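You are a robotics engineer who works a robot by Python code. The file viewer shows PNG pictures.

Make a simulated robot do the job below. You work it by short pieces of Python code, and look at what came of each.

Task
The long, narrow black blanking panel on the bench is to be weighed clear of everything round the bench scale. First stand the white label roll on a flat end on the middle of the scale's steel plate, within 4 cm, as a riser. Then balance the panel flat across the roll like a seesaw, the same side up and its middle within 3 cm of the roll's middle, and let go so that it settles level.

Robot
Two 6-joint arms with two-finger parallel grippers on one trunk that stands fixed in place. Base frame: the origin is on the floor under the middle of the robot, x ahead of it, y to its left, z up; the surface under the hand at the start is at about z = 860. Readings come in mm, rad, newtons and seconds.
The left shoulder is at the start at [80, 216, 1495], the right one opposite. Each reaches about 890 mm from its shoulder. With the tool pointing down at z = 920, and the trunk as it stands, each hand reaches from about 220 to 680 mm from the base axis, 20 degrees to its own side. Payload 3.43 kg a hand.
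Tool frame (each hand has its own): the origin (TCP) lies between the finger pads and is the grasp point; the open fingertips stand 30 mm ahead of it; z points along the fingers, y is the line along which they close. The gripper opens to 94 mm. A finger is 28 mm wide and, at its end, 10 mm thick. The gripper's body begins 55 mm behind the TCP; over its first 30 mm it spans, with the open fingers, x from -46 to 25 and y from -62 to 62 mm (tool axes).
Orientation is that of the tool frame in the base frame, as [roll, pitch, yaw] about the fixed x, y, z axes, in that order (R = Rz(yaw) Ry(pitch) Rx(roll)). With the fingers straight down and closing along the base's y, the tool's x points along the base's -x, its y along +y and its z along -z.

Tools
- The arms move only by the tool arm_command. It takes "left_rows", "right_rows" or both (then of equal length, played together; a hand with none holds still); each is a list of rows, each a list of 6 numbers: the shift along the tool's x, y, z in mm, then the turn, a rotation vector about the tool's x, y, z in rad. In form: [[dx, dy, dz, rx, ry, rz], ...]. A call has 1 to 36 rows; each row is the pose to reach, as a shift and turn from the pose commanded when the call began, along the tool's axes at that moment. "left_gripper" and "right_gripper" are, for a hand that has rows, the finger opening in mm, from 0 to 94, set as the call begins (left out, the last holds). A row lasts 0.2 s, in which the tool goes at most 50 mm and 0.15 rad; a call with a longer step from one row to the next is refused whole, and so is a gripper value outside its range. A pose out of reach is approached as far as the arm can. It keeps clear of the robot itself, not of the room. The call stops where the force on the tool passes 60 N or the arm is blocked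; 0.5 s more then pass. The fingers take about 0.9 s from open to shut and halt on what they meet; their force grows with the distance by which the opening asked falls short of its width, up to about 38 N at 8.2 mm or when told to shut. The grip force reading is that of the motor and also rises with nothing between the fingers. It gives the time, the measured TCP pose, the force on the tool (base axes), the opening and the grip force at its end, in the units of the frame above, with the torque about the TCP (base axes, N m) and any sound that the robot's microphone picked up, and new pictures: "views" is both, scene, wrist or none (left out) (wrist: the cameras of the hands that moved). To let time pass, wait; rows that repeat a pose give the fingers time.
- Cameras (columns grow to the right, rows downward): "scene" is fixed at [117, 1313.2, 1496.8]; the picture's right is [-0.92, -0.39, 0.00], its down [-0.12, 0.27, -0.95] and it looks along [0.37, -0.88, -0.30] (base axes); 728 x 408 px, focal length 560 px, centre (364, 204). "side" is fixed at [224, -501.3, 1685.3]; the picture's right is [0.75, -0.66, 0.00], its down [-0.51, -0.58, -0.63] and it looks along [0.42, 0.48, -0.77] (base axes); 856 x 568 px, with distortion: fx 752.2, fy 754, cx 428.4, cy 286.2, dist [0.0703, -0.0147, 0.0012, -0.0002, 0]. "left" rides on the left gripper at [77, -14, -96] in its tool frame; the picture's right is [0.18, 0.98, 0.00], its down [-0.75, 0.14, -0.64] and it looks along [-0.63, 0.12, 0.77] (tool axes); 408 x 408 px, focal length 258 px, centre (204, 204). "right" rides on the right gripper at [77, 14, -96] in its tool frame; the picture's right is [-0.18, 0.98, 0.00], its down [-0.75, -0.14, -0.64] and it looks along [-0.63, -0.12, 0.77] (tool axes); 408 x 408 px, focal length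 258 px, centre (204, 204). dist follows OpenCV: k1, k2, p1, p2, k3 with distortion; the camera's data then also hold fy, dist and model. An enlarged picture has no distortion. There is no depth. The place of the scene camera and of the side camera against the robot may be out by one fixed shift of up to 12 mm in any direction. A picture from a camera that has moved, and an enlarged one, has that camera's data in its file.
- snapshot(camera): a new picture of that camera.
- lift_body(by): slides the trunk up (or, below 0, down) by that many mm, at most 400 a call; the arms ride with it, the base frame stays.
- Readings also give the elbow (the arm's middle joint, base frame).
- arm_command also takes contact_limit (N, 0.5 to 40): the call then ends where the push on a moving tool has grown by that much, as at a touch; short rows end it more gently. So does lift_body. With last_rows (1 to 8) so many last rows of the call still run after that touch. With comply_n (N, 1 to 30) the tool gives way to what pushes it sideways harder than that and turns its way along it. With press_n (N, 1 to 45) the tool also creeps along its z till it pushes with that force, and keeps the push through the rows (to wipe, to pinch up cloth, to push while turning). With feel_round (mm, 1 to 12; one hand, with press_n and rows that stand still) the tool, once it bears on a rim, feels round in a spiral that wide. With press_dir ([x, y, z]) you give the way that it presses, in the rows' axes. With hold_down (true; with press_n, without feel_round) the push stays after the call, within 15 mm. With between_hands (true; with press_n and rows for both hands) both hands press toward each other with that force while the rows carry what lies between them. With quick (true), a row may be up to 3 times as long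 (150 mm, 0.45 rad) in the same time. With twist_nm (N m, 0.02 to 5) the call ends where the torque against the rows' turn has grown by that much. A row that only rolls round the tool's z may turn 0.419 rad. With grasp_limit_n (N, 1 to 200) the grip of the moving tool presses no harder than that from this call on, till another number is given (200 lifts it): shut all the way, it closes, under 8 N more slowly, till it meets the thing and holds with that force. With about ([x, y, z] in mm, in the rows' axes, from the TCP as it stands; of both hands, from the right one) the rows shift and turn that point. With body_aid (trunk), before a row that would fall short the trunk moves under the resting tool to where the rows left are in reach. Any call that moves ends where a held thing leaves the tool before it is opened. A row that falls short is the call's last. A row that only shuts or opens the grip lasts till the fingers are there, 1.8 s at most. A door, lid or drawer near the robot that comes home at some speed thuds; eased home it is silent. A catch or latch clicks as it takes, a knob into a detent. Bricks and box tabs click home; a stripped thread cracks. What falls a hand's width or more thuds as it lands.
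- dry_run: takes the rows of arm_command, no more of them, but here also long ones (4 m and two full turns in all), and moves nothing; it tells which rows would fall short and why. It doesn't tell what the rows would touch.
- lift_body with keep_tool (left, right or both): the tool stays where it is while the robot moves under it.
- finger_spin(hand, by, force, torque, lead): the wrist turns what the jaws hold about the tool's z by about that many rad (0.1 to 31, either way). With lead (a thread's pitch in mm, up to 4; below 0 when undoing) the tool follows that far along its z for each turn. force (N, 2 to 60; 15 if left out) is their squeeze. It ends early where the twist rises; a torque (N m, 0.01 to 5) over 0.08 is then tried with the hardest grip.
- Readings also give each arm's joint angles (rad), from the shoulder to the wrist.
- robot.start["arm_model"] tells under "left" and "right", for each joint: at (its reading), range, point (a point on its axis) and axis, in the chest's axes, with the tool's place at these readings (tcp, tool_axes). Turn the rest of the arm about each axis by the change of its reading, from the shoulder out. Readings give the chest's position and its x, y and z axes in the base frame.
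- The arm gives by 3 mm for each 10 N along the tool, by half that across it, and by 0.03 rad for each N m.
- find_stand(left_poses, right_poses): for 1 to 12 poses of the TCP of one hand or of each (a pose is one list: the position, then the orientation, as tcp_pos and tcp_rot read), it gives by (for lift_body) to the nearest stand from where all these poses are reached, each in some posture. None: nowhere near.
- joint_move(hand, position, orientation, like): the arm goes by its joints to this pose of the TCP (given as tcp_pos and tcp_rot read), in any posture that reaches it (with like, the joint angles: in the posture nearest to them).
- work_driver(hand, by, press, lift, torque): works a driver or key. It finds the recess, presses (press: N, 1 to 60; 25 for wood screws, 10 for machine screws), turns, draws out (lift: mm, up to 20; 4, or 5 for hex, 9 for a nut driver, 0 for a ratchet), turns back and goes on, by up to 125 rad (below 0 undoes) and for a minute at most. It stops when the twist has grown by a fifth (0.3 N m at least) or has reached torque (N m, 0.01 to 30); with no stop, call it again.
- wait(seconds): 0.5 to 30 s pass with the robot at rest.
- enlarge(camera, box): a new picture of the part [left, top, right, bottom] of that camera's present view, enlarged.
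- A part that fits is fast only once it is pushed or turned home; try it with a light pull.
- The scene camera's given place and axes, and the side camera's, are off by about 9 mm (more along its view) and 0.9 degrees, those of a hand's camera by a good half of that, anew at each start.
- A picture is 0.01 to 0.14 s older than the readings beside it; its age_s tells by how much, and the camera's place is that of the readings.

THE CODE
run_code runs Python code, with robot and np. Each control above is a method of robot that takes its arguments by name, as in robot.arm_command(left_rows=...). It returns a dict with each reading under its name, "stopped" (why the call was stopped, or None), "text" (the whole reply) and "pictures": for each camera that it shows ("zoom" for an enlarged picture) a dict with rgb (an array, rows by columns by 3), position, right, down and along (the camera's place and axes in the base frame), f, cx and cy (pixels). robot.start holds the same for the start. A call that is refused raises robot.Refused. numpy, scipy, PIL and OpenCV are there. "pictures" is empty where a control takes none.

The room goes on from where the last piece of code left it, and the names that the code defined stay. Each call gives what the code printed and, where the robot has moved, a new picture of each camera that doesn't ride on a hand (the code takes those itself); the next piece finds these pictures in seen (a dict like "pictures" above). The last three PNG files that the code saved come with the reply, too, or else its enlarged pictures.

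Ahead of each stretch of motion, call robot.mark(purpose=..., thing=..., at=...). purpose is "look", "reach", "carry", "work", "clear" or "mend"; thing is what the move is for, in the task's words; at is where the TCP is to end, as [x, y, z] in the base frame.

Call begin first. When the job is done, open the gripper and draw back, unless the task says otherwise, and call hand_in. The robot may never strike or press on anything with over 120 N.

Request:
begin()

```text
The code runs in /workdir/runs/start0.
time_s: 0.0
left_tcp_pos: [552.6, 212.7, 1068.5]
left_tcp_rot: [-3.14, 0.001, 3.141]
left_force: [0.3, -0.2, -0.6]
left_ft_torque: [-0.02, -0.01, 0.0]
left_finger_gap: 94.0
left_finger_force: 0.0
left_joint angles: [-0.007, 0.38, 0.0, 1.63, 0.0, -2.011, 0.007]
left_elbow: [249.7, 214.7, 1172.4]
right_tcp_pos: [551.1, -318.3, 1069.3]
right_tcp_rot: [3.141, 0.0, 3.14]
right_force: [-0.3, 0.6, -0.5]
right_ft_torque: [0.01, -0.05, -0.05]
right_finger_gap: 93.9
right_finger_force: 0.1
right_joint angles: [0.215, 0.412, 0.0, 1.583, 0.0, -1.995, -0.215]
right_elbow: [253.0, -253.6, 1176.7]
trunk travel left (down, up): [-827.0, 13.0]
chest position: [0.1, 0.1, 1493.1]
chest axes: [[1.0, 0.0, -0.0003], [0.0, 1.0, 0.0], [0.0003, 0.0, 1.0]]
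at 0 s; pictures: scene, side
```

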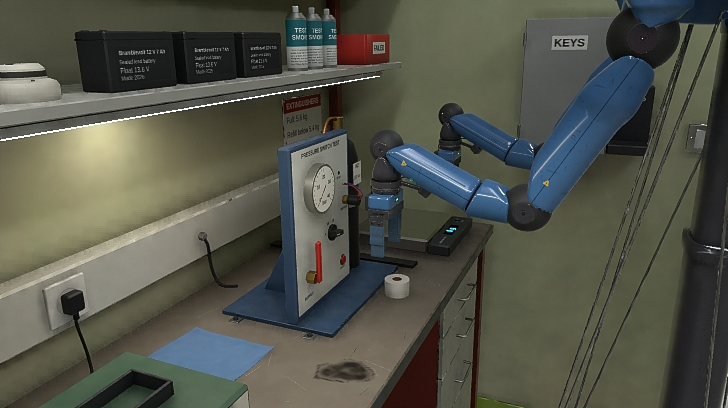

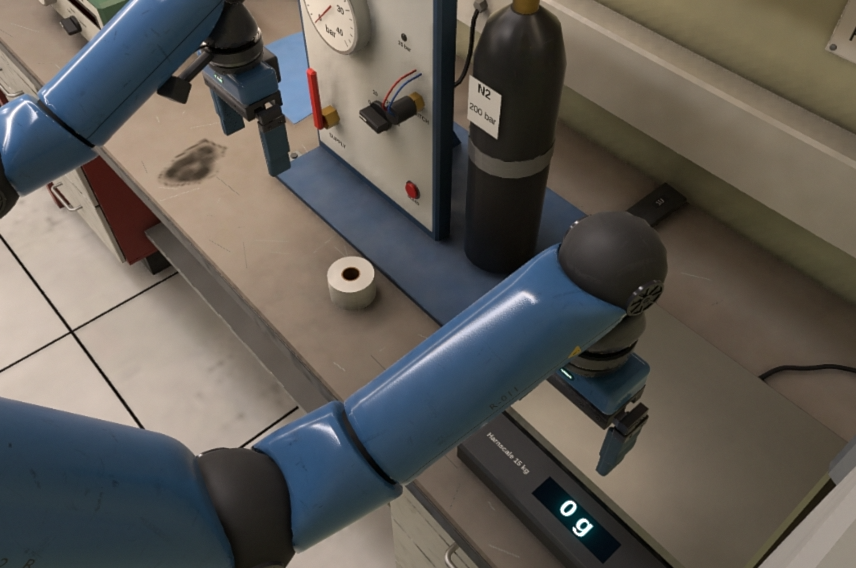

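```python
import numpy as np
from PIL import Image
print(robot.start.keys())
print(robot.start['arm_model'])
def save(p,name,s=1):
    im=Image.fromarray(np.asarray(p['rgb']).astype('uint8'))
    if s!=1: im=im.resize((int(im.width*s),int(im.height*s)),Image.LANCZOS)
    im.save(name)
P={}
for c in ['left','right']:
    r=robot.snapshot(camera=c); P[c]=r['pictures'][c]; save(P[c],c+'.png',2)
    print({k:v for k,v in P[c].items() if k!='rgb'})
for c in ['scene','side']:
    P[c]=robot.start['pictures'][c]
    print({k:v for k,v in P[c].items() if k!='rgb'})
r=robot.enlarge(camera='scene',box=[330,180,510,320]); P['z1']=r['pictures']['zoom']; save(P['z1'],'z1.png')
print({k:v for k,v in P['z1'].items() if k!='rgb'})
```

```text
dict_keys(['stopped', 'text', 'time_s', 'left_tcp_pos', 'left_tcp_rot', 'left_force', 'left_ft_torque', 'left_finger_gap', 'left_finger_force', 'left_joint angles', 'left_elbow', 'right_tcp_pos', 'right_tcp_rot', 'right_force', 'right_ft_torque', 'right_finger_gap', 'right_finger_force', 'right_joint angles', 'right_elbow', 'trunk travel left (down, up)', 'chest position', 'chest axes', 'pictures', 'arm_model'])
{'left': {'at': [-0.00785, 0.38101, 0.0, 1.63049, 0.0, -2.0101, 0.00768], 'range': [[-1.8675, 1.8675], [-1.15192, 2.16421], [0.0, 0.0], [0.03491, 2.56563], [-2.86234, 2.86234], [-2.00713, 2.00713], [-3.00197, 3.00197]], 'point': [[79.6, 215.7, 102.1], [79.6, 215.7, 0.2], [120.0, 215.3, -100.7], [248.8, 214.3, -322.4], [356.5, 213.5, -312.5], [551.8, 212.0, -220.3], [551.9, 212.0, -290.3]], 'axis': [[-0.0003, 0.0, 1.0], [-0.0078, -1.0, 0.0], [0.0, 0.0, 0.0], [-0.0078, -1.0, 0.0], [-0.9043, 0.007, -0.4268], [-0.0078, -1.0, 0.0], [-0.0017, 0.0, 1.0]], 'slides': [False, False, False, False, False, False, False], 'tcp': [552.1, 212.0, -425.3],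 'tool_axes': [[-1.0, 0.0, -0.0017], [0.0, 1.0, 0.0], [0.0017, 0.0, -1.0]]}, 'right': {'at': [0.21485, 0.41207, 0.0, 1.58336, -0.00017, -1.99543, -0.21485], 'range': [[-1.8675, 1.8675], [-1.15192, 2.16421], [0.0, 0.0], [0.03491, 2.56563], [-2.86234, 2.86234], [-2.00713, 2.00713], [-3.00197, 3.00197]], 'point': [[79.6, -215.6, 102.1], [79.6, -215.6, 0.2], [122.2, -224.9, -99.4], [254.6, -253.8, -317.0], [360.0, -276.8, -308.8], [552.2, -318.7, -219.8], [552.2, -318.7, -289.8]], 'axis': [[0.0003, 0.0, -1.0], [-0.2132, -0.977, 0.0], [0.0, 0.0, 0.0], [-0.2132, -0.977, 0.0], [0.8901, -0.1943, 0.4122], [-0.2133, -0.977, 0.0], [0.0003, -0.0001, -1.0]], 'slides': [False, False, False, False, False, False, False], 'tcp': [552.3, -318.8, -424.8], 'tool_axes': [[-1.0, 0.0001, -0.0003], [0.0001, 1.0, -0.0001], [0.0003, -0.0001, -1.0]]}}
{'position': array([ 476.2,  198.1, 1165.9]), 'right': array([-1.849e-01,  9.827e-01, -9.000e-04]), 'down': array([0.7527, 0.1422, 0.6428]), 'along': array([ 0.6319,  0.1182, -0.766 ]), 'f': 257.8, 'cx': 204.0, 'cy': 204.0, 'age_s': 0.049}
{'position': array([ 475.6, -304.1, 1165.3]), 'right': array([ 0.1836,  0.983 , -0.    ]), 'down': array([ 0.7542, -0.1409,  0.6413]), 'along': array([ 0.6304, -0.1178, -0.7673]), 'f': 257.8, 'cx': 204.0, 'cy': 204.0, 'age_s': 0.042}
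{'position': array([ 117. , 1313.2, 1496.8]), 'right': array([-0.9211, -0.3892,  0.    ]), 'down': array([-0.1156,  0.2735, -0.9549]), 'along': array([ 0.3717, -0.8796, -0.2969]), 'f': 560.5, 'cx': 364.0, 'cy': 204.0, 'age_s': 0.121}
{'position': array([ 224. , -501.3, 1685.3]), 'right': array([ 0.7522, -0.6589,  0.    ]), 'down': array([-0.5106, -0.5829, -0.6321]), 'along': array([ 0.4165,  0.4754, -0.7749]), 'f': 752.2, 'cx': 428.4, 'cy': 286.2, 'fy': 754.0, 'dist': array([ 0.0703, -0.0147,  0.0012, -0.0002,  0.    ]), 'model': 'radial', 'age_s': 0.123}
{'position': array([ 117. , 1313.2, 1496.8]), 'right': array([-0.9211, -0.3892,  0.    ]), 'down': array([-0.1156,  0.2735, -0.9549]), 'along': array([ 0.3717, -0.8796, -0.2969]), 'f': 1633.4, 'cx': 200.8, 'cy': 69.9, 'age_s': 0.121}
at 0 s; pictures: left.png, right.png, z1.png
```

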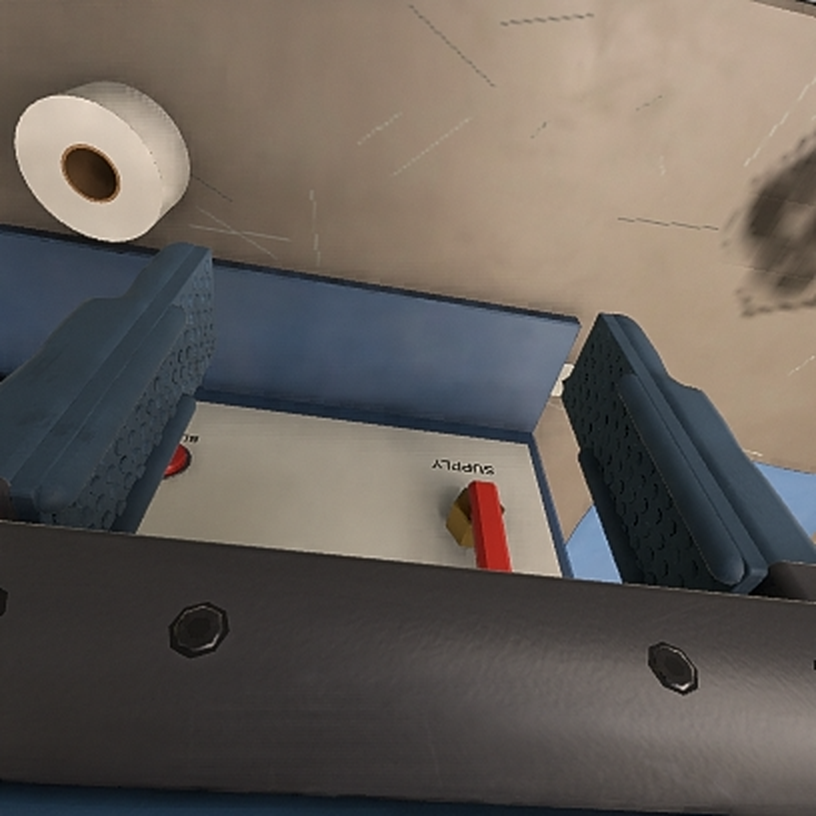

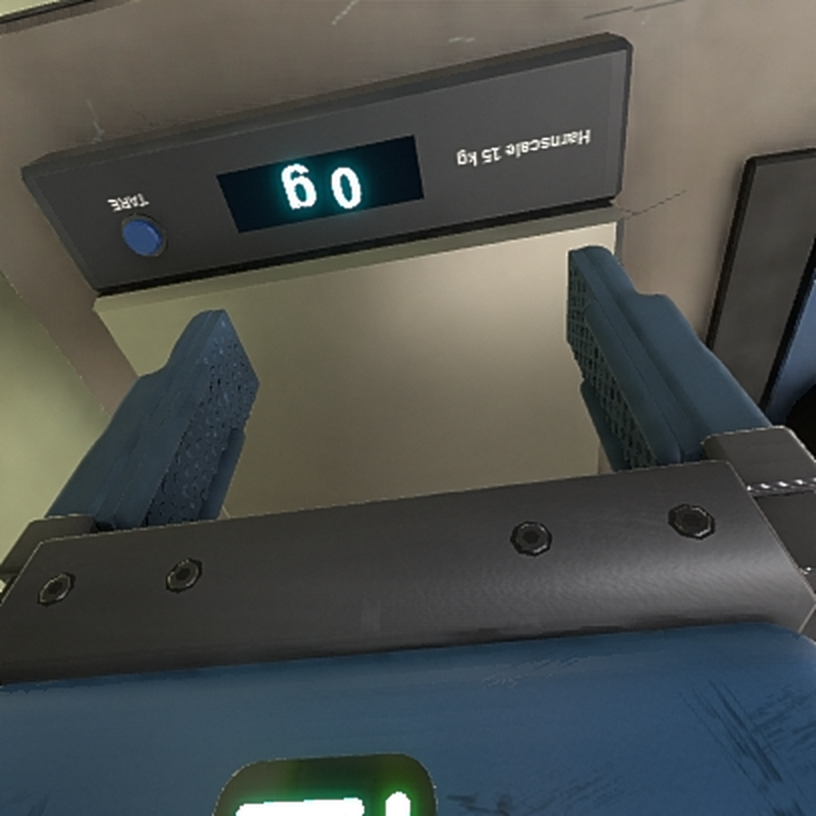

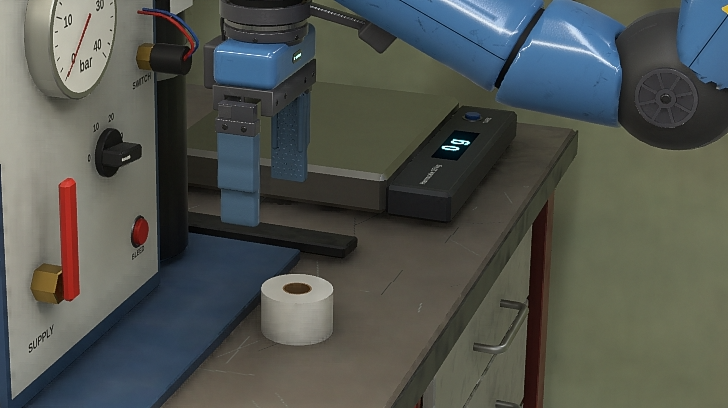

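```python
import cv2
def ray(p,u,v):
    f=p['f'];fy=p.get('fy',f)
    if 'dist' in p and p['dist'] is not None:
        K=np.array([[f,0,p['cx']],[0,fy,p['cy']],[0,0,1]])
        x,y=cv2.undistortPoints(np.array([[[u,v]]],float),K,np.array(p['dist']))[0,0]
    else: x=(u-p['cx'])/f;y=(v-p['cy'])/fy
    d=np.array(p['along'])+x*np.array(p['right'])+y*np.array(p['down'])
    return np.array(p['position'],float),d/np.linalg.norm(d)
def onz(p,u,v,z):
    o,d=ray(p,u,v);return o+d*(z-o[2])/d[2]
def proj(p,X):
    X=np.array(X,float)-p['position']
    x=X@p['right']/(X@p['along']);y=X@p['down']/(X@p['along'])
    if 'dist' in p and p['dist'] is not None:
        k1,k2,p1,p2,k3=p['dist'];r2=x*x+y*y;k=1+k1*r2+k2*r2**2+k3*r2**3
        x,y=x*k+2*p1*x*y+p2*(r2+2*x*x),y*k+p1*(r2+2*y*y)+2*p2*x*y
    return np.array([p['cx']+p['f']*x,p['cy']+p.get('fy',p['f'])*y])
def tri(*obs):
    A=np.zeros((3,3));b=np.zeros(3);R=[]
    for p,u,v in obs:
        o,d=ray(p,u,v);M=np.eye(3)-np.outer(d,d);A+=M;b+=M@o;R.append((M,o))
    X=np.linalg.solve(A,b);return X.round(1),[round(float(np.linalg.norm(M@(X-o))),1) for M,o in R]
def zoom(cam,box,name):
    p=robot.enlarge(camera=cam,box=box)['pictures']['zoom'];P[name]=p;save(p,name+'.png');print(name,p['rgb'].shape);return p
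zoom('side',[290,230,440,330],'s_roll');zoom('side',[560,150,770,290],'s_far');zoom('side',[430,280,856,568],'s_scale')
```

```text
s_roll (569, 856, 3)
s_far (569, 856, 3)
s_scale (569, 856, 3)
at 0 s; pictures: s_roll.png, s_far.png, s_scale.png
```

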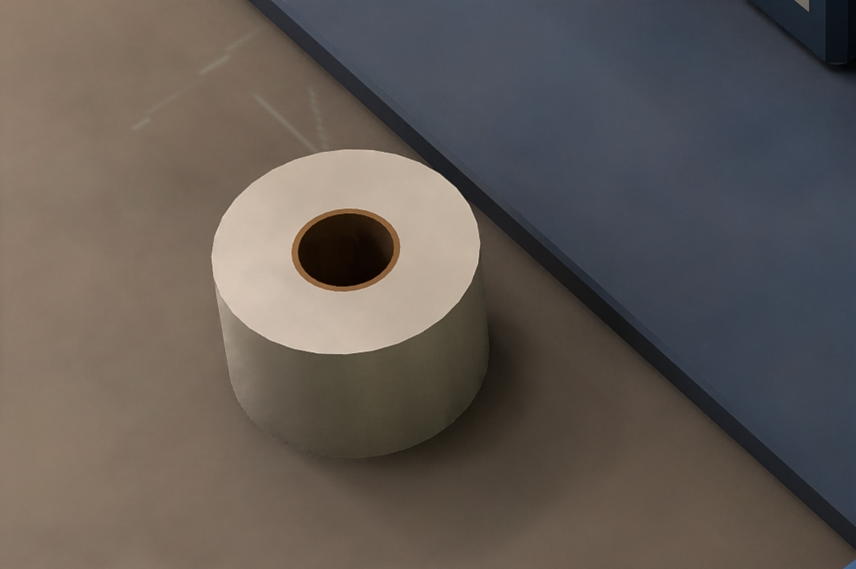

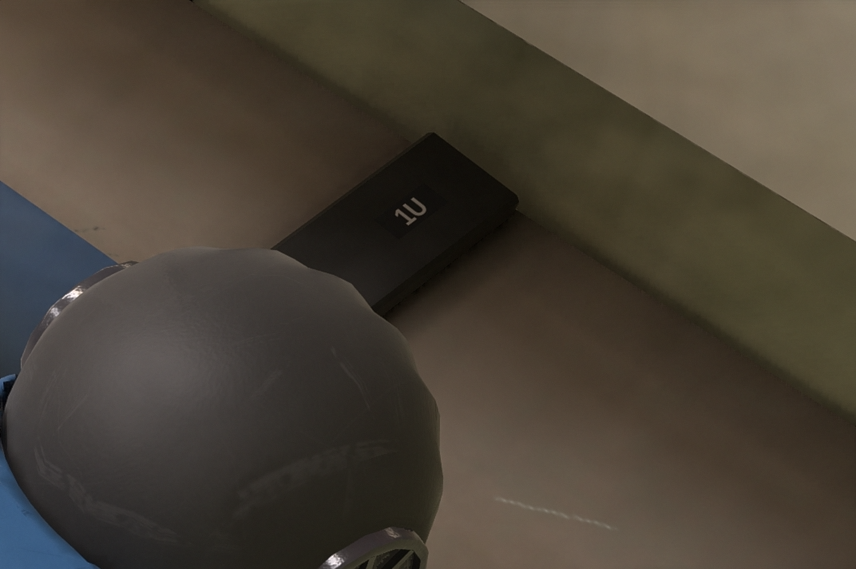

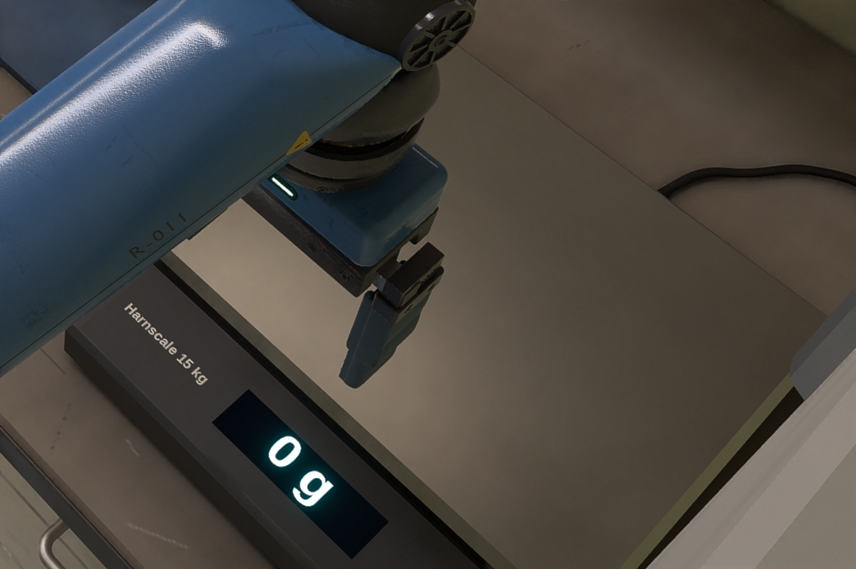

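```python
zoom('scene',[350,235,440,305],'c_near');zoom('scene',[230,205,350,285],'c_far');zoom('scene',[370,195,500,275],'c_scale')
```

```text
c_near (408, 728, 3)
c_far (408, 728, 3)
c_scale (408, 728, 3)
at 0 s; pictures: c_near.png, c_far.png, c_scale.png
```

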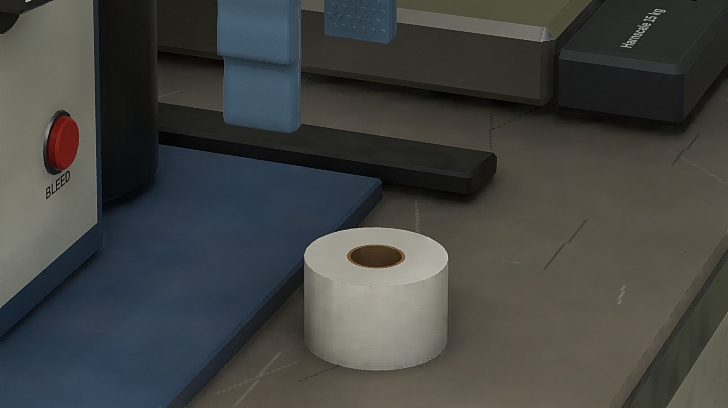

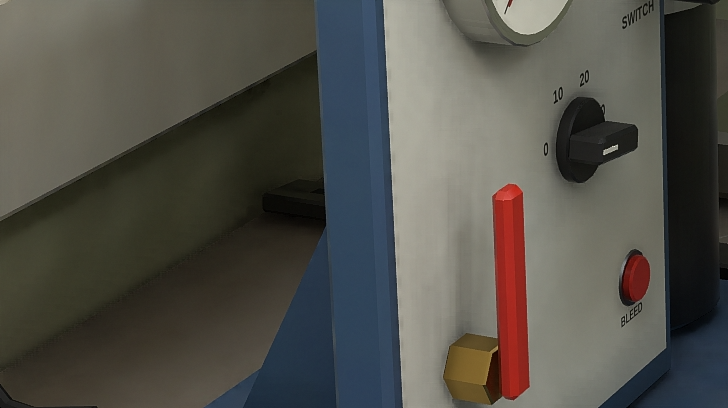

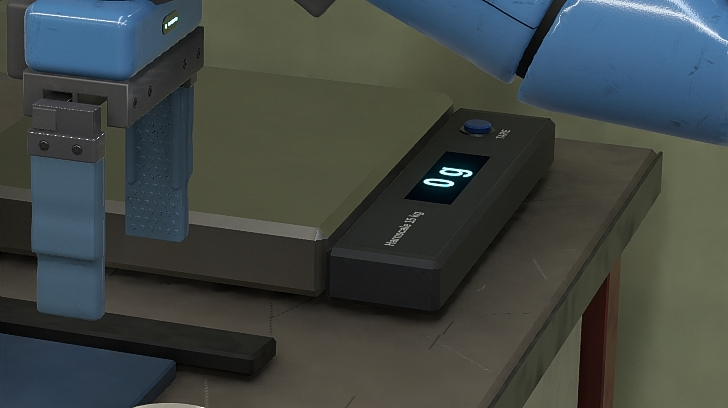

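```python
zoom('left',[0,25,110,135],'l_roll');zoom('right',[280,50,408,230],'r_panel');zoom('right',[0,60,140,200],'r_sc')
print('roll top',tri((P['s_roll'],346,250),(P['c_near'],376,256.5),(P['left'],45.5,86.5)))
print('roll top',tri((P['s_roll'],346,250),(P['c_near'],376,256.5)))
print('roll top',tri((P['s_roll'],346,250),(P['left'],45.5,86.5)))
print('roll top',tri((P['c_near'],376,256.5),(P['left'],45.5,86.5)))
for z in [860,872]:
  print(z,'far',onz(P['s_far'],432,132,z),onz(P['s_far'],519,197,z),onz(P['c_far'],263,195,z),onz(P['c_far'],297,180,z))
  print(z,'near',onz(P['right'],375,79,z),onz(P['c_near'],472,172,z),onz(P['c_near'],494,153,z))
```

```text
l_roll (408, 408, 3)
r_panel (408, 408, 3)
r_sc (408, 408, 3)
roll top (array([570.4,  62.1, 894.3]), [12.3, 20.5, 9.2])
roll top (array([566.7,  65.7, 891.8]), [16.1, 16.1])
roll top (array([576.7,  62.2, 905.4]), [1.3, 1.3])
roll top (array([571.9,  47.3, 878. ]), [13.3, 13.3])
860 far [1089.22325241  -82.42842285  860.        ] [1085.08115745 -126.85385535  860.        ] [1023.4375661   -79.14585422  860.        ] [1017.72748362 -109.35958252  860.        ]
860 near [ 585.03313631 -133.49214298  860.        ] [559.29095732 -94.88593731 860.        ] [ 556.58946283 -121.5114963   860.        ]
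872 far [1076.64276164  -88.51888562  872.        ] [1072.56089343 -132.29836491  872.        ] [1006.35645619  -52.90818109  872.        ] [1000.75397576  -82.55255521  872.        ]
872 near [ 580.73180111 -140.19798735  872.        ] [550.95632872 -68.35165458 872.        ] [548.3057418  -94.47547564 872.        ]
at 0 s; pictures: l_roll.png, r_panel.png, r_sc.png
```

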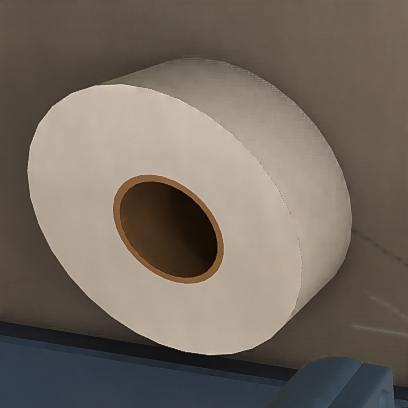

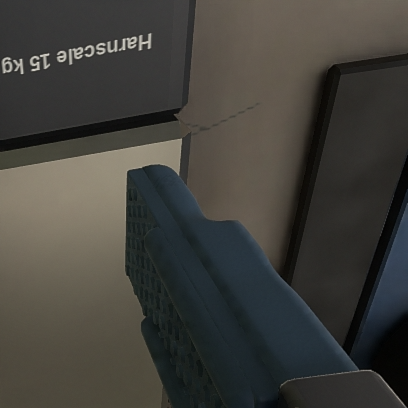

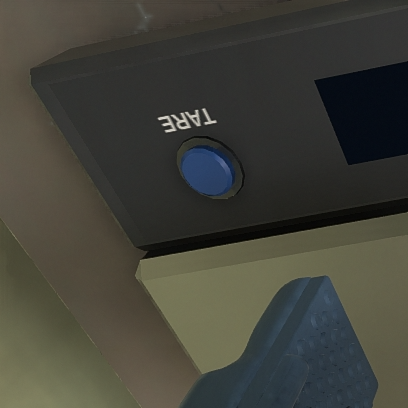

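```python
zoom('side',[190,80,340,180],'s_lf');zoom('side',[560,390,710,490],'s_rf');zoom('scene',[345,205,440,260],'c_lf')
for n,h in [('s_lf','left'),('s_rf','right'),('c_lf','left')]:
    t=np.array(robot.start[h+'_tcp_pos'])
    for y in [-57,-47,47,57]:
        print(n,y,[proj(P[n],t+[x,y,-30]).round(0) for x in (-14,14)])
```

```text
s_lf (569, 856, 3)
s_rf (569, 856, 3)
c_lf (408, 728, 3)
s_lf -57 [array([462., 557.]), array([567., 500.])]
s_lf -47 [array([436., 533.]), array([542., 477.])]
s_lf 47 [array([210., 325.]), array([313., 274.])]
s_lf 57 [array([187., 304.]), array([290., 253.])]
s_rf -57 [array([207., 505.]), array([320., 399.])]
s_rf -47 [array([160., 461.]), array([273., 357.])]
s_rf 47 [array([-254.,   80.]), array([-141.,  -12.])]
s_rf 57 [array([-296.,   42.]), array([-183.,  -49.])]
c_lf -57 [array([350., 222.]), array([267., 210.])]
c_lf -47 [array([339., 232.]), array([255., 220.])]
c_lf 47 [array([227., 336.]), array([139., 322.])]
c_lf 57 [array([214., 348.]), array([125., 334.])]
at 0 s; pictures: s_lf.png, s_rf.png, c_lf.png
```

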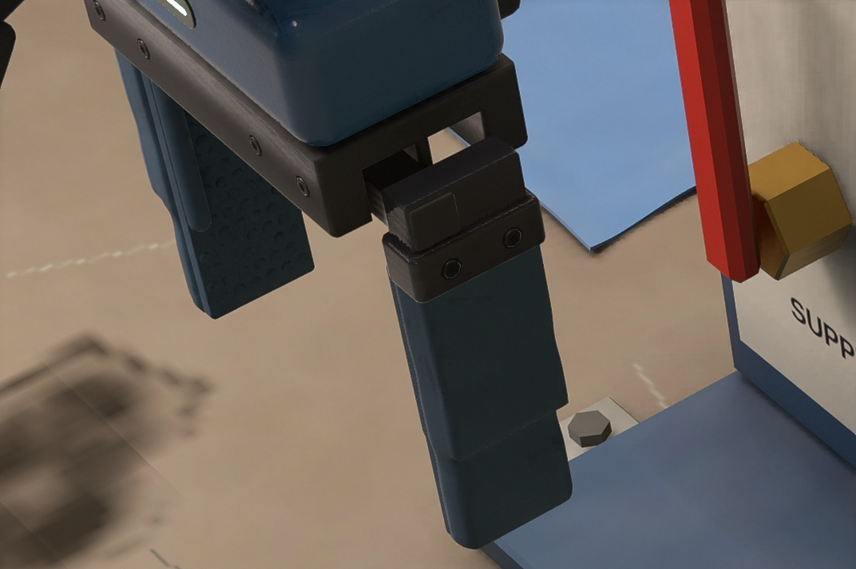

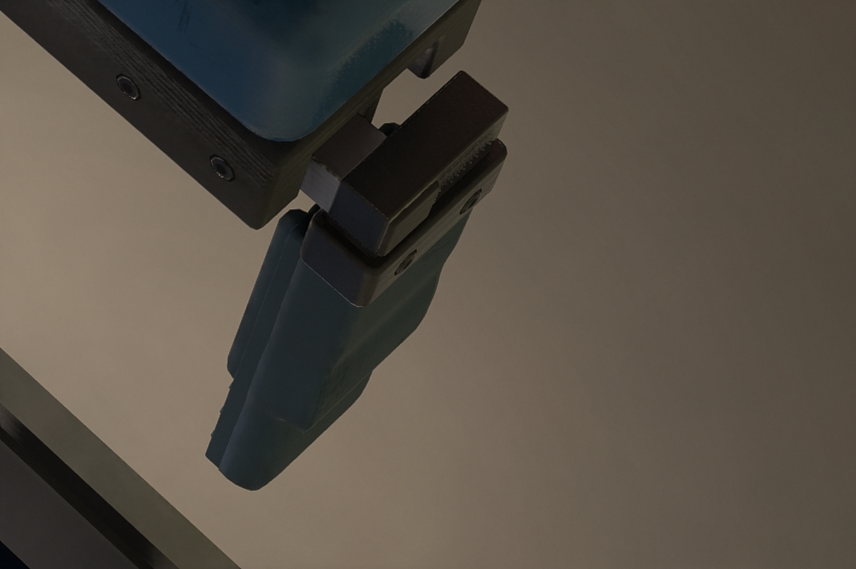

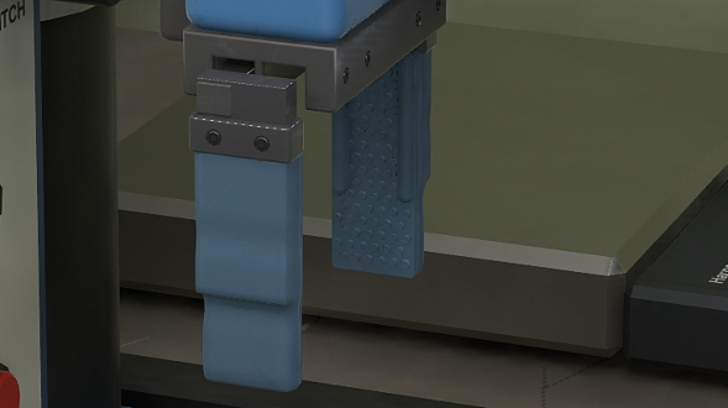

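```python
zoom('side',[290,0,710,300],'s_cyl');zoom('scene',[250,40,480,200],'c_shelf');zoom('scene',[200,230,400,350],'c_base')
```

```text
s_cyl (569, 856, 3)
c_shelf (408, 728, 3)
c_base (408, 728, 3)
at 0 s; pictures: s_cyl.png, c_shelf.png, c_base.png
```

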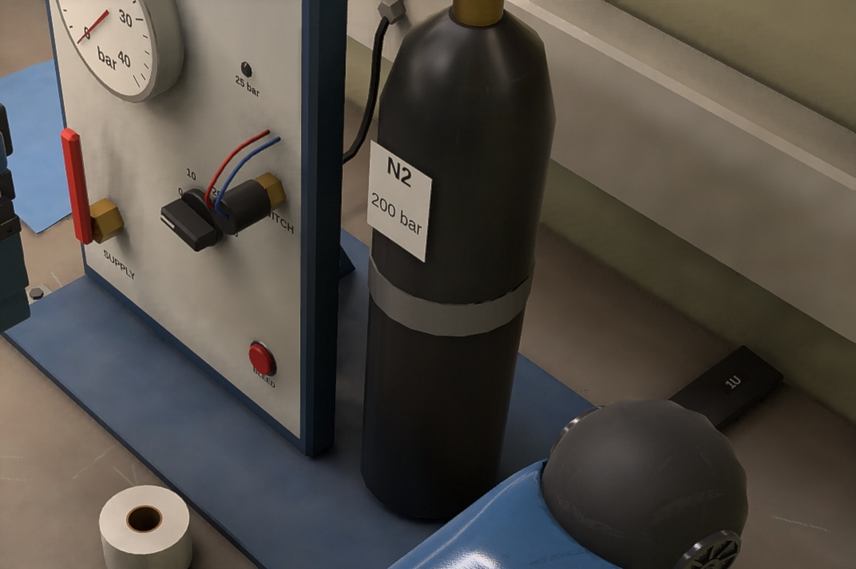

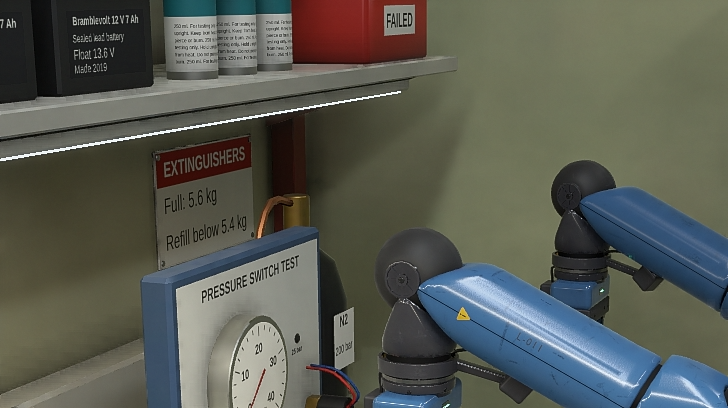

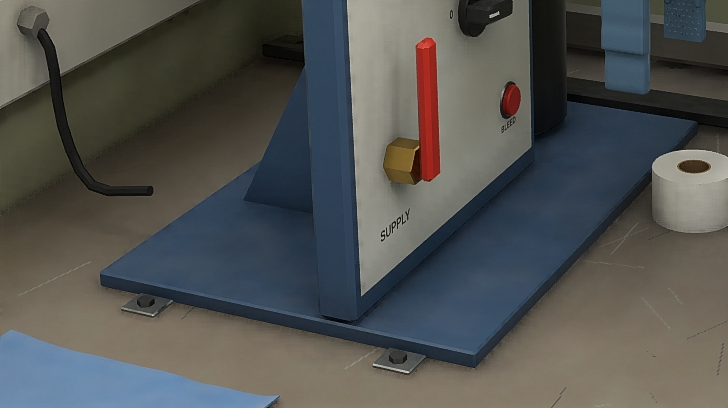

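```python
from scipy.spatial.transform import Rotation as Rot
from scipy.optimize import least_squares
S=robot.start
def Rof(r): return Rot.from_euler('xyz',r).as_matrix()
def camof(n):
    if n in('scene','z1') or n.startswith('c_'): return 'scene'
    if n=='side' or n.startswith('s_'): return 'side'
    if n=='left' or n.startswith('l_'): return 'left'
    return 'right'
CAMS=['scene','side','left','right']
corr={c:np.zeros(6) for c in CAMS}
def C(n,cr=None):
    p=P[n];c=(cr or corr)[camof(n)]
    M=np.array([p['right'],p['down'],p['along']]).T
    M2=M@Rot.from_rotvec(c[3:]).as_matrix()
    q=dict(p);q['position']=np.array(p['position'])+M@c[:3];q['right'],q['down'],q['along']=M2.T
    return q
tl=np.array(S['left_tcp_pos']);tr=np.array(S['right_tcp_pos'])
known=[('s_lf',tl+[-14,47,-30],215,320),('s_lf',tl+[14,47,-30],316,269),('s_lf',tl+[-14,-57,-30],469,553),('s_lf',tl+[14,-57,-30],575,498),
('s_rf',tr+[-14,-47,-30],205,456),('s_rf',tr+[-14,-57,-30],250,496),
('c_lf',tl+[-14,-47,-30],414,279),('c_lf',tl+[14,-47,-30],331,267),('c_lf',tl+[-14,57,-30],291,394),('c_lf',tl+[14,57,-30],203,380)]
for n,t in(('left',tl),('right',tr)):
    print(n,[ (x,y,(2*proj(P[n],t+[x,y,-30])).round()) for y in(-47,47) for x in(-14,14)])
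pts={
'roll':[('s_roll',346,250),('c_near',376,256.5),('l_roll',168.5,229)],
'd1':[('s_scale',212,423),('right',207.5,68),('c_scale',450,204)],
'd2':[('s_scale',248,390),('right',212,99),('c_scale',404,199)],
'd3':[('s_scale',353,558),('r_sc',314,80),('c_scale',490,156)],
'd4':[('s_scale',389,521),('r_sc',349,165),('c_scale',446,152)],
'bolt':[('s_lf',590,425),('c_base',397,355)],
'cloth':[('s_lf',592,250),('c_base',279,396)],
'basefl':[('left',289.5,161.5),('c_base',475,355)],
'face_ll':[('s_lf',741,340),('c_base',361,295),('left',263.5,222)],
'face_lr':[('s_cyl',299,438),('c_near',97,222)],
'bleed':[('s_cyl',260,359),('c_near',65,143)],
'lever':[('s_cyl',69,133),('c_far',509,190)],
'led':[('s_cyl',246,69),('c_shelf',297,338)],
'n2a':[('s_cyl',432,178),('c_shelf',354,308)],
'n2b':[('s_cyl',425,262),('c_shelf',354,362)],
'pan_nr':[('r_panel',339,73),('c_near',489,153)],
'pl_nl':[('r_panel',181,138),('c_lf',612,257)],
'pl_nr':[('r_sc',142,279),('c_scale',446,94)],
'tare':[('r_sc',206,171),('c_scale',477,124)],
'pan_fl':[('s_far',432,133),('c_far',265,192)],
'scr1':[('s_roll',133,128),('left',155.5,95)],
}
def BA(verbose=True):
    global corr,X
    names=list(pts)
    x0=np.concatenate([np.concatenate([corr[c] for c in CAMS])]+[tri(*[(C(n),u,v) for n,u,v in pts[k]])[0] for k in names])
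    def res(x):
        cr={c:x[6*i:6*i+6] for i,c in enumerate(CAMS)};r=[];cache={}
        def cc(n):
            if n not in cache: cache[n]=C(n,cr)
            return cache[n]
        for c in CAMS:
            s=(8,.012) if c in('scene','side') else (3,.006)
            r+=list(cr[c][:3]/s[0])+list(cr[c][3:]/s[1])
        def e(n,Xw,u,v,s):
            p=cc(n);d=np.linalg.norm(Xw-p['position']);return list((proj(p,Xw)-[u,v])*d/p['f']/s)
        for n,Xw,u,v in known: r+=e(n,Xw,u,v,1.0)
        for i,k in enumerate(names):
            for n,u,v in pts[k]: r+=e(n,x[24+3*i:27+3*i],u,v,1.0)
        return np.array(r)
    o=least_squares(res,x0,loss='soft_l1',x_scale='jac')
    corr={c:o.x[6*i:6*i+6] for i,c in enumerate(CAMS)}
    X={k:o.x[24+3*i:27+3*i] for i,k in enumerate(names)}
    print('cost',o.cost)
    for c in CAMS: print(c,corr[c][:3].round(1),np.degrees(corr[c][3:]).round(2))
    if verbose:
        for k in names: print(k,*tri(*[(C(n),u,v) for n,u,v in pts[k]]))
np.set_printoptions(suppress=True,precision=3)
BA()
```

```text
left [(-14, -47, array([241., 255.])), (14, -47, array([242., 345.])), (-14, 47, array([583., 315.])), (14, 47, array([548., 392.]))]
right [(-14, -47, array([231., 315.])), (14, -47, array([267., 393.])), (-14, 47, array([579., 255.])), (14, 47, array([576., 346.]))]
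cost 11.569223563549304
scene [-10.8  -0.6  -8.3] [ 0.64 -0.57  0.01]
side [-0.8  2.8  8.4] [ 0.07 -0.22  0.48]
left [ 1.3 -2.4 11.6] [ 0.08 -0.    0.35]
right [ 1.8  1.8 -1.1] [-0.12  0.13  0.18]
roll [577.5  68.3 899.4] [0.3, 0.3, 0.4]
d1 [ 533.3 -309.1  900.8] [0.6, 0.7, 0.2]
d2 [ 562.4 -309.2  900.1] [0.6, 0.6, 0.1]
d3 [ 533.1 -407.8  901.1] [0.3, 0.3, 0.1]
d4 [ 562.4 -407.8  900.2] [0.2, 0.1, 0.3]
bolt [678.7 353.9 865.6] [0.1, 0.1]
cloth [726.4 422.  861.8] [0.2, 0.2]
basefl [628.7 339.2 868.9] [0.3, 0.3]
face_ll [718.  330.6 889.5] [0.4, 0.1, 0.4]
face_lr [717.4  61.5 888.9] [0.1, 0.1]
bleed [714.4 101.  943.8] [0.3, 0.3]
lever [ 690.   280.6 1057.1] [0.1, 0.1]
led [ 719.6  110.4 1177.5] [0.3, 0.3]
n2a [ 727.   -42.7 1176.6] [0.5, 0.5]
n2b [ 727.   -42.8 1116.7] [0.0, 0.0]
pan_nr [ 589.4 -131.2  870.1] [1.0, 1.0]
pl_nl [ 589.4 -216.4  908.8] [0.0, 0.0]
pl_nr [ 587.1 -499.9  909.6] [0.1, 0.1]
tare [ 553.9 -456.4  905.5] [0.4, 0.4]
pan_fl [1063.1  -90.   873.2] [0.1, 0.1]
scr1 [579.3 165.1 861.2] [0.1, 0.1]
at 0 s; pictures: none, as the robot has not moved
```

```python
known+= [('left',tl+[-14,-47,-30],106,124.5),('left',tl+[14,-47,-30],107,176),('left',tl+[-14,47,-30],300,156.5),('left',tl+[14,47,-30],281,198.5),
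('right',tr+[-14,47,-30],284.5,125.5),('right',tr+[14,47,-30],283.5,170),('right',tr+[-14,-47,-30],112,155),('right',tr+[14,-47,-30],129.5,191.5)]
BA()
def onx(p,u,v,x):
    o,d=ray(p,u,v);return o+d*(x-o[0])/d[0]
def ony(p,u,v,y):
    o,d=ray(p,u,v);return o+d*(y-o[1])/d[1]
zt=X['roll'][2]
print('roll rim',[onz(C('s_roll'),u,v,zt).round(1) for u,v in[(211,256),(480,243),(350,149),(340,354)]])
print('roll dia',np.linalg.norm(onz(C('s_roll'),211,256,zt)-onz(C('s_roll'),480,243,zt)))
a=onz(C('c_near'),376,287,zt);print('roll front',a,ony(C('c_near'),376,370,a[1]))
print('plate far edge',[onz(C('s_scale'),u,v,909.5).round(1) for u,v in[(462,50),(658,192),(826,315)]])
print('plate right edge',[onz(C('s_scale'),u,v,909.5).round(1) for u,v in[(786,375),(622,568)]])
print('plate near edge',[onz(C('s_scale'),u,v,909.5).round(1) for u,v in[(174,251),(515,566)]])
print('panel far',[onz(C('s_far'),u,v,872).round(1) for u,v in[(432,133),(518,197),(273,248),(374,308)]])
print('panel near',[onz(C('r_panel'),u,v,872).round(1) for u,v in[(339,73),(407,63),(291,284),(344,347),(407,160)]])
print('panel near sc',[onz(C('c_near'),u,v,872).round(1) for u,v in[(489,153),(468,177),(160,132),(160,103)]])
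print('panel side',ony(C('c_near'),468,177,-88),ony(C('c_near'),468,196,-88))
print('base corner',onz(C('c_near'),381,180,870),onz(C('c_near'),160,145,870),onz(C('r_panel'),360,366,870),onz(C('r_panel'),407,228,870))
print('cyl bottom',[onz(C('s_cyl'),u,v,870).round(1) for u,v in[(362,470),(372,497),(395,515),(430,521),(498,470)]])
print('cyl top',tri((C('s_cyl'),477,12),(C('c_shelf'),296,225)))
print('wall',[onz(C('s_far'),u,v,860).round(1) for u,v in[(200,8),(530,218),(850,420)]])
print('bench front',[onz(C('c_scale'),u,v,860).round(1) for u,v in[(655,150),(490,400)]])
for x in (750,800,850): print('shelf',x,onx(C('c_shelf'),456,70,x),onx(C('scene'),0,127,x))
for x in (1010,1030): print('trunk',x,onx(C('s_cyl'),552,160,x),onx(C('s_cyl'),855,340,x),onx(C('s_cyl'),855,175,x),onx(C('c_far'),0,218,x),onx(C('c_far'),315,50,x))
```

```text
cost 15.608526029627589
scene [ -8.7  -3.1 -11.3] [ 0.53 -0.67  0.07]
side [-3.   1.5  7.3] [-0.   -0.08  0.47]
left [ 1.2 -2.5 15.2] [ 0.15 -0.04  0.54]
right [ 1.9  1.3 -0.9] [-0.21  0.18  0.11]
roll [578.1  69.1 898.4] [0.1, 0.3, 0.4]
d1 [ 533.8 -309.   899.5] [0.6, 0.6, 0.1]
d2 [ 562.9 -309.1  898.8] [0.5, 0.5, 0.1]
d3 [ 533.7 -408.1  899.6] [0.3, 0.3, 0.1]
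d4 [ 563.2 -408.1  898.6] [0.1, 0.2, 0.3]
bolt [679.5 353.8 864.8] [0.0, 0.0]
cloth [727.4 422.  860.9] [0.1, 0.1]
basefl [629.8 338.5 867.8] [0.1, 0.1]
face_ll [718.9 330.2 888.5] [0.1, 0.3, 0.2]
face_lr [718.2  61.6 888.1] [0.1, 0.1]
bleed [715.1 101.1 943.2] [0.3, 0.3]
lever [ 690.3  280.5 1057. ] [0.0, 0.0]
led [ 719.7  110.7 1177.7] [0.3, 0.3]
n2a [ 727.3  -42.2 1176.7] [0.6, 0.6]
n2b [ 727.4  -42.3 1116.7] [0.1, 0.1]
pan_nr [ 589.7 -130.6  869.1] [1.1, 1.1]
pl_nl [ 589.8 -215.9  907.8] [0.1, 0.1]
pl_nr [ 588.2 -501.   907.7] [0.1, 0.1]
tare [ 554.7 -457.1  903.7] [0.4, 0.4]
pan_fl [1065.3  -90.2  872.1] [0.0, 0.0]
scr1 [580.2 165.7 859.9] [0.3, 0.3]
roll rim [array([552.9,  89. , 898.4]), array([603.2,  49.4, 898.4]), array([598.5,  93.8, 898.4]), array([557.5,  44.8, 898.4])]
roll dia 63.968463051639
roll front [566.765  98.773 898.429] [566.239  98.773 858.798]
plate far edge [array([ 834.4, -243.1,  909.5]), array([ 835.1, -388.2,  909.5]), array([ 834.9, -497.6,  909.5])]
plate right edge [array([ 784.9, -502. ,  909.5]), array([ 627.7, -503. ,  909.5])]
plate near edge [array([ 589.7, -223.5,  909.5]), array([ 588.1, -466.4,  909.5])]
panel far [array([1065.3,  -90.2,  872. ]), array([1061.1, -133. ,  872. ]), array([972.2, -89.1, 872. ]), array([ 975.4, -132.9,  872. ])]
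panel near [array([ 587.4, -132.7,  872. ]), array([ 588.7, -102.4,  872. ]), array([ 708.9, -132.1,  872. ]), array([767.8, -88.2, 872. ]), array([638.9, -87.5, 872. ])]
panel near sc [array([ 589., -125.,  872.]), array([588.8, -91.9, 872. ]), array([751.8, -86.2, 872. ]), array([ 768. , -122.6,  872. ])]
panel side [587.522 -88.    873.717] [587.304 -88.    863.683]
base corner [628.447 -76.138 870.   ] [746.812 -74.891 870.   ] [789.786 -71.706 870.   ] [682.707 -73.454 870.   ]
cyl bottom [array([743.,  18., 870.]), array([730.1,  -6.6, 870. ]), array([730.6, -30.6, 870. ]), array([745.7, -51.8, 870. ]), array([819.4, -50.4, 870. ])]
cyl top (array([ 779.1,  -21.4, 1258.5]), [7.8, 7.8])
wall [array([1067.8,   22.7,  860. ]), array([1067.6, -137.4,  860. ]), array([1068.2, -274.3,  860. ])]
bench front [array([ 458.5, -578.7,  860. ]), array([ 457.6, -115.3,  860. ])]
shelf 750 [ 750.    -415.863 1404.315] [ 750.     911.435 1406.01 ]
shelf 800 [ 800.    -554.328 1396.462] [ 800.     878.498 1398.291]
shelf 850 [ 850.    -692.793 1388.609] [ 850.     845.561 1390.573]
trunk 1010 [1010.      86.811  982.752] [1010.    -195.867  984.734] [1010.    -155.139 1101.46 ] [1010.     232.661  978.508] [1010.     -69.     978.521]
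trunk 1030 [1030.     101.661  965.044] [1030.    -188.21   967.076] [1030.    -146.446 1086.772] [1030.     208.068  966.705] [1030.    -100.381  966.718]
at 0 s; pictures: none, as the robot has not moved
```

```python
from scipy.spatial.transform import Slerp
from scipy.interpolate import BSpline
R0=np.diag([-1.,1,-1])
def ori(yaw,tilt): return Rot.from_euler('z',yaw,degrees=True).as_matrix()@Rot.from_euler('y',-tilt,degrees=True).as_matrix()@R0
cmd={'p':np.array(S['right_tcp_pos'],float),'R':Rof(S['right_tcp_rot'])}
def torows(poses):
    return [list(map(float,np.r_[cmd['R'].T@(np.array(p)-cmd['p']),Rot.from_matrix(cmd['R'].T@R).as_rotvec()])) for p,R in poses]
def path(ctrl,R1=None,v=40,w=0.12,rspan=(0,1),nmin=3):
    """smooth B-spline from the commanded pose over control points, eased at both ends"""
    c=np.array([cmd['p']]+[np.array(q,float) for q in ctrl]);k=min(2,len(c)-1)
    t=np.r_[[0]*k,np.linspace(0,1,len(c)-k+1),[1]*k];q=BSpline(t,c,k)(np.linspace(0,1,600))
    s=np.r_[0,np.cumsum(np.linalg.norm(np.diff(q,axis=0),axis=1))];L=s[-1]
    R1=cmd['R'] if R1 is None else R1
    ang=Rot.from_matrix(cmd['R'].T@R1).magnitude()
    n=int(max(nmin,np.ceil(1.34*L/v),np.ceil(1.34*1.5*ang/w/(rspan[1]-rspan[0]))))
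    tt=np.linspace(0,1,1001);vel=np.minimum(1,np.minimum(tt,1-tt)/.25);e=np.cumsum(vel);e/=e[-1]
    sl=Slerp([0,1],Rot.from_matrix([cmd['R'],R1]));out=[]
    for i in range(1,n+1):
        f=np.interp(i/n,tt,e);g=np.clip((f-rspan[0])/(rspan[1]-rspan[0]),0,1);g=g*g*(3-2*g)
        out.append((np.array([np.interp(f*L,s,q[:,j]) for j in range(3)]),sl(g).as_matrix()))
    return out
log=[]
def go(poses,**kw):
    r=robot.arm_command(right_rows=torows(poses),**kw);log.append(r)
    if r['stopped']: cmd['p']=np.array(r['right_tcp_pos'],float);cmd['R']=Rof(r['right_tcp_rot'])
    else: cmd['p'],cmd['R']=np.array(poses[-1][0],float),poses[-1][1]
    print('stopped',r['stopped'],'| t',r['time_s'],'rows',len(poses),'cmd',cmd['p'].round(1),'rot err deg',np.degrees(Rot.from_matrix(Rof(r['right_tcp_rot'])@cmd['R'].T).as_rotvec()).round(2))
    print({k:v for k,v in r.items() if k not in('text','pictures','stopped','time_s','chest axes') and not k.startswith('left')})
    return r
Rg=ori(20,30);Rp=ori(-10,30)
def head(y): return np.array([np.cos(np.radians(y)),np.sin(np.radians(y)),0])
g=np.array([578,69,898.])-8*head(20);pre=g-85*Rg[:,2]
pl=np.array([712,-359,947.])-8*head(-10)
print(Rg,g,pre,pl)
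print(robot.dry_run(right_rows=torows([(pre,Rg),(g,Rg),(g+[-10,-10,90],Rg),(pl+[0,0,40],Rp),(pl,Rp)]))['text'])
ps=path([pre+[-10,-20,85],pre],Rg,v=45,rspan=(0,.9))
print(len(ps));print(robot.dry_run(right_rows=torows(ps))['text'])
print(robot.snapshot(camera='right')['text'])
```

```text
[[-0.814 -0.342  0.47 ]
 [-0.296  0.94   0.171]
 [-0.5    0.    -0.866]] [570.482  66.264 898.   ] [530.546  51.728 971.612] [ 704.122 -357.611  947.   ]
every row is in reach
12
every row is in reach
taken
at 0 s; pictures: scene, side
```

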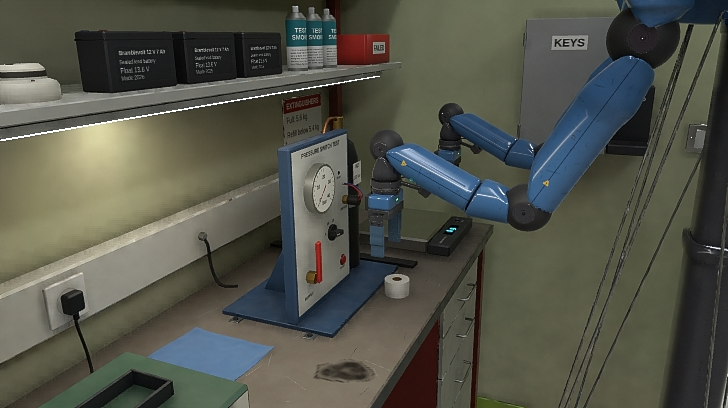

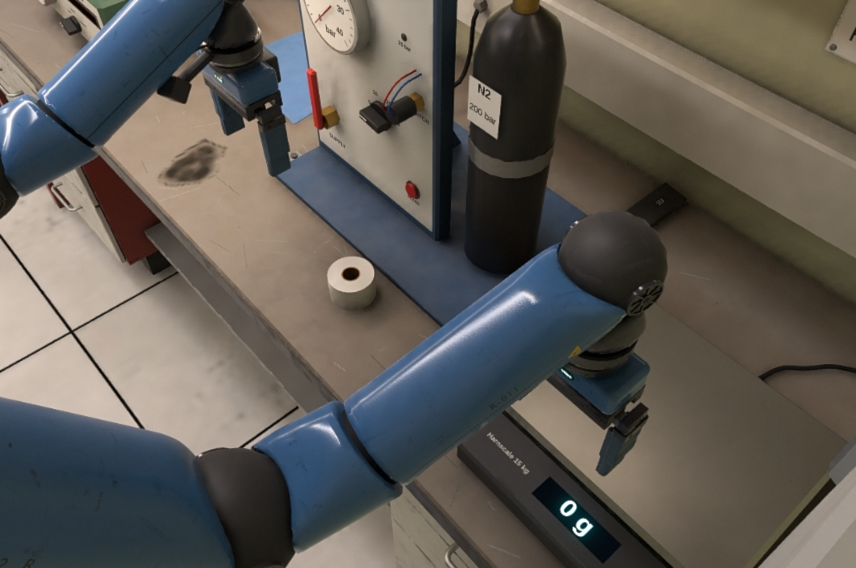

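```python
robot.mark(purpose='reach',thing='white label roll',at=[float(x) for x in g])
ps=path([pre+[-15,-30,60],pre],Rg,v=45,rspan=(0,.9))
r=go(ps,views='wrist');P['r1']=r['pictures']['right'];save(P['r1'],'r1.png',2)
print(2*proj(C('r1'),X['roll']))
zoom('side',[400,170,720,400],'s_pan');zoom('side',[420,270,560,380],'s_pan2')
```

```text
stopped None | t 2.9 rows 12 cmd [530.5  51.7 971.6] rot err deg [0.12 0.2  0.13]
{'right_tcp_pos': [530.7, 51.8, 971.3], 'right_tcp_rot': [3.138, 0.521, -2.792], 'right_force': [-0.3, 0.0, 0.5], 'right_ft_torque': [0.0, -0.03, 0.02], 'right_finger_gap': 93.9, 'right_finger_force': 0.1, 'right_joint angles': [-0.579, 0.188, 0.0, 1.508, -0.119, -1.189, 0.244], 'right_elbow': [165.5, -156.1, 1145.9], "right joints allow a turn about the tool's z of": [2.618, -3.142], 'trunk travel left (down, up)': [-827.0, 13.0], 'chest position': [-0.1, -0.0, 1493.1]}
[402.602 269.059]
s_pan (569, 856, 3)
s_pan2 (569, 856, 3)
at 3 s; pictures: scene, side, r1.png, s_pan.png, s_pan2.png
```

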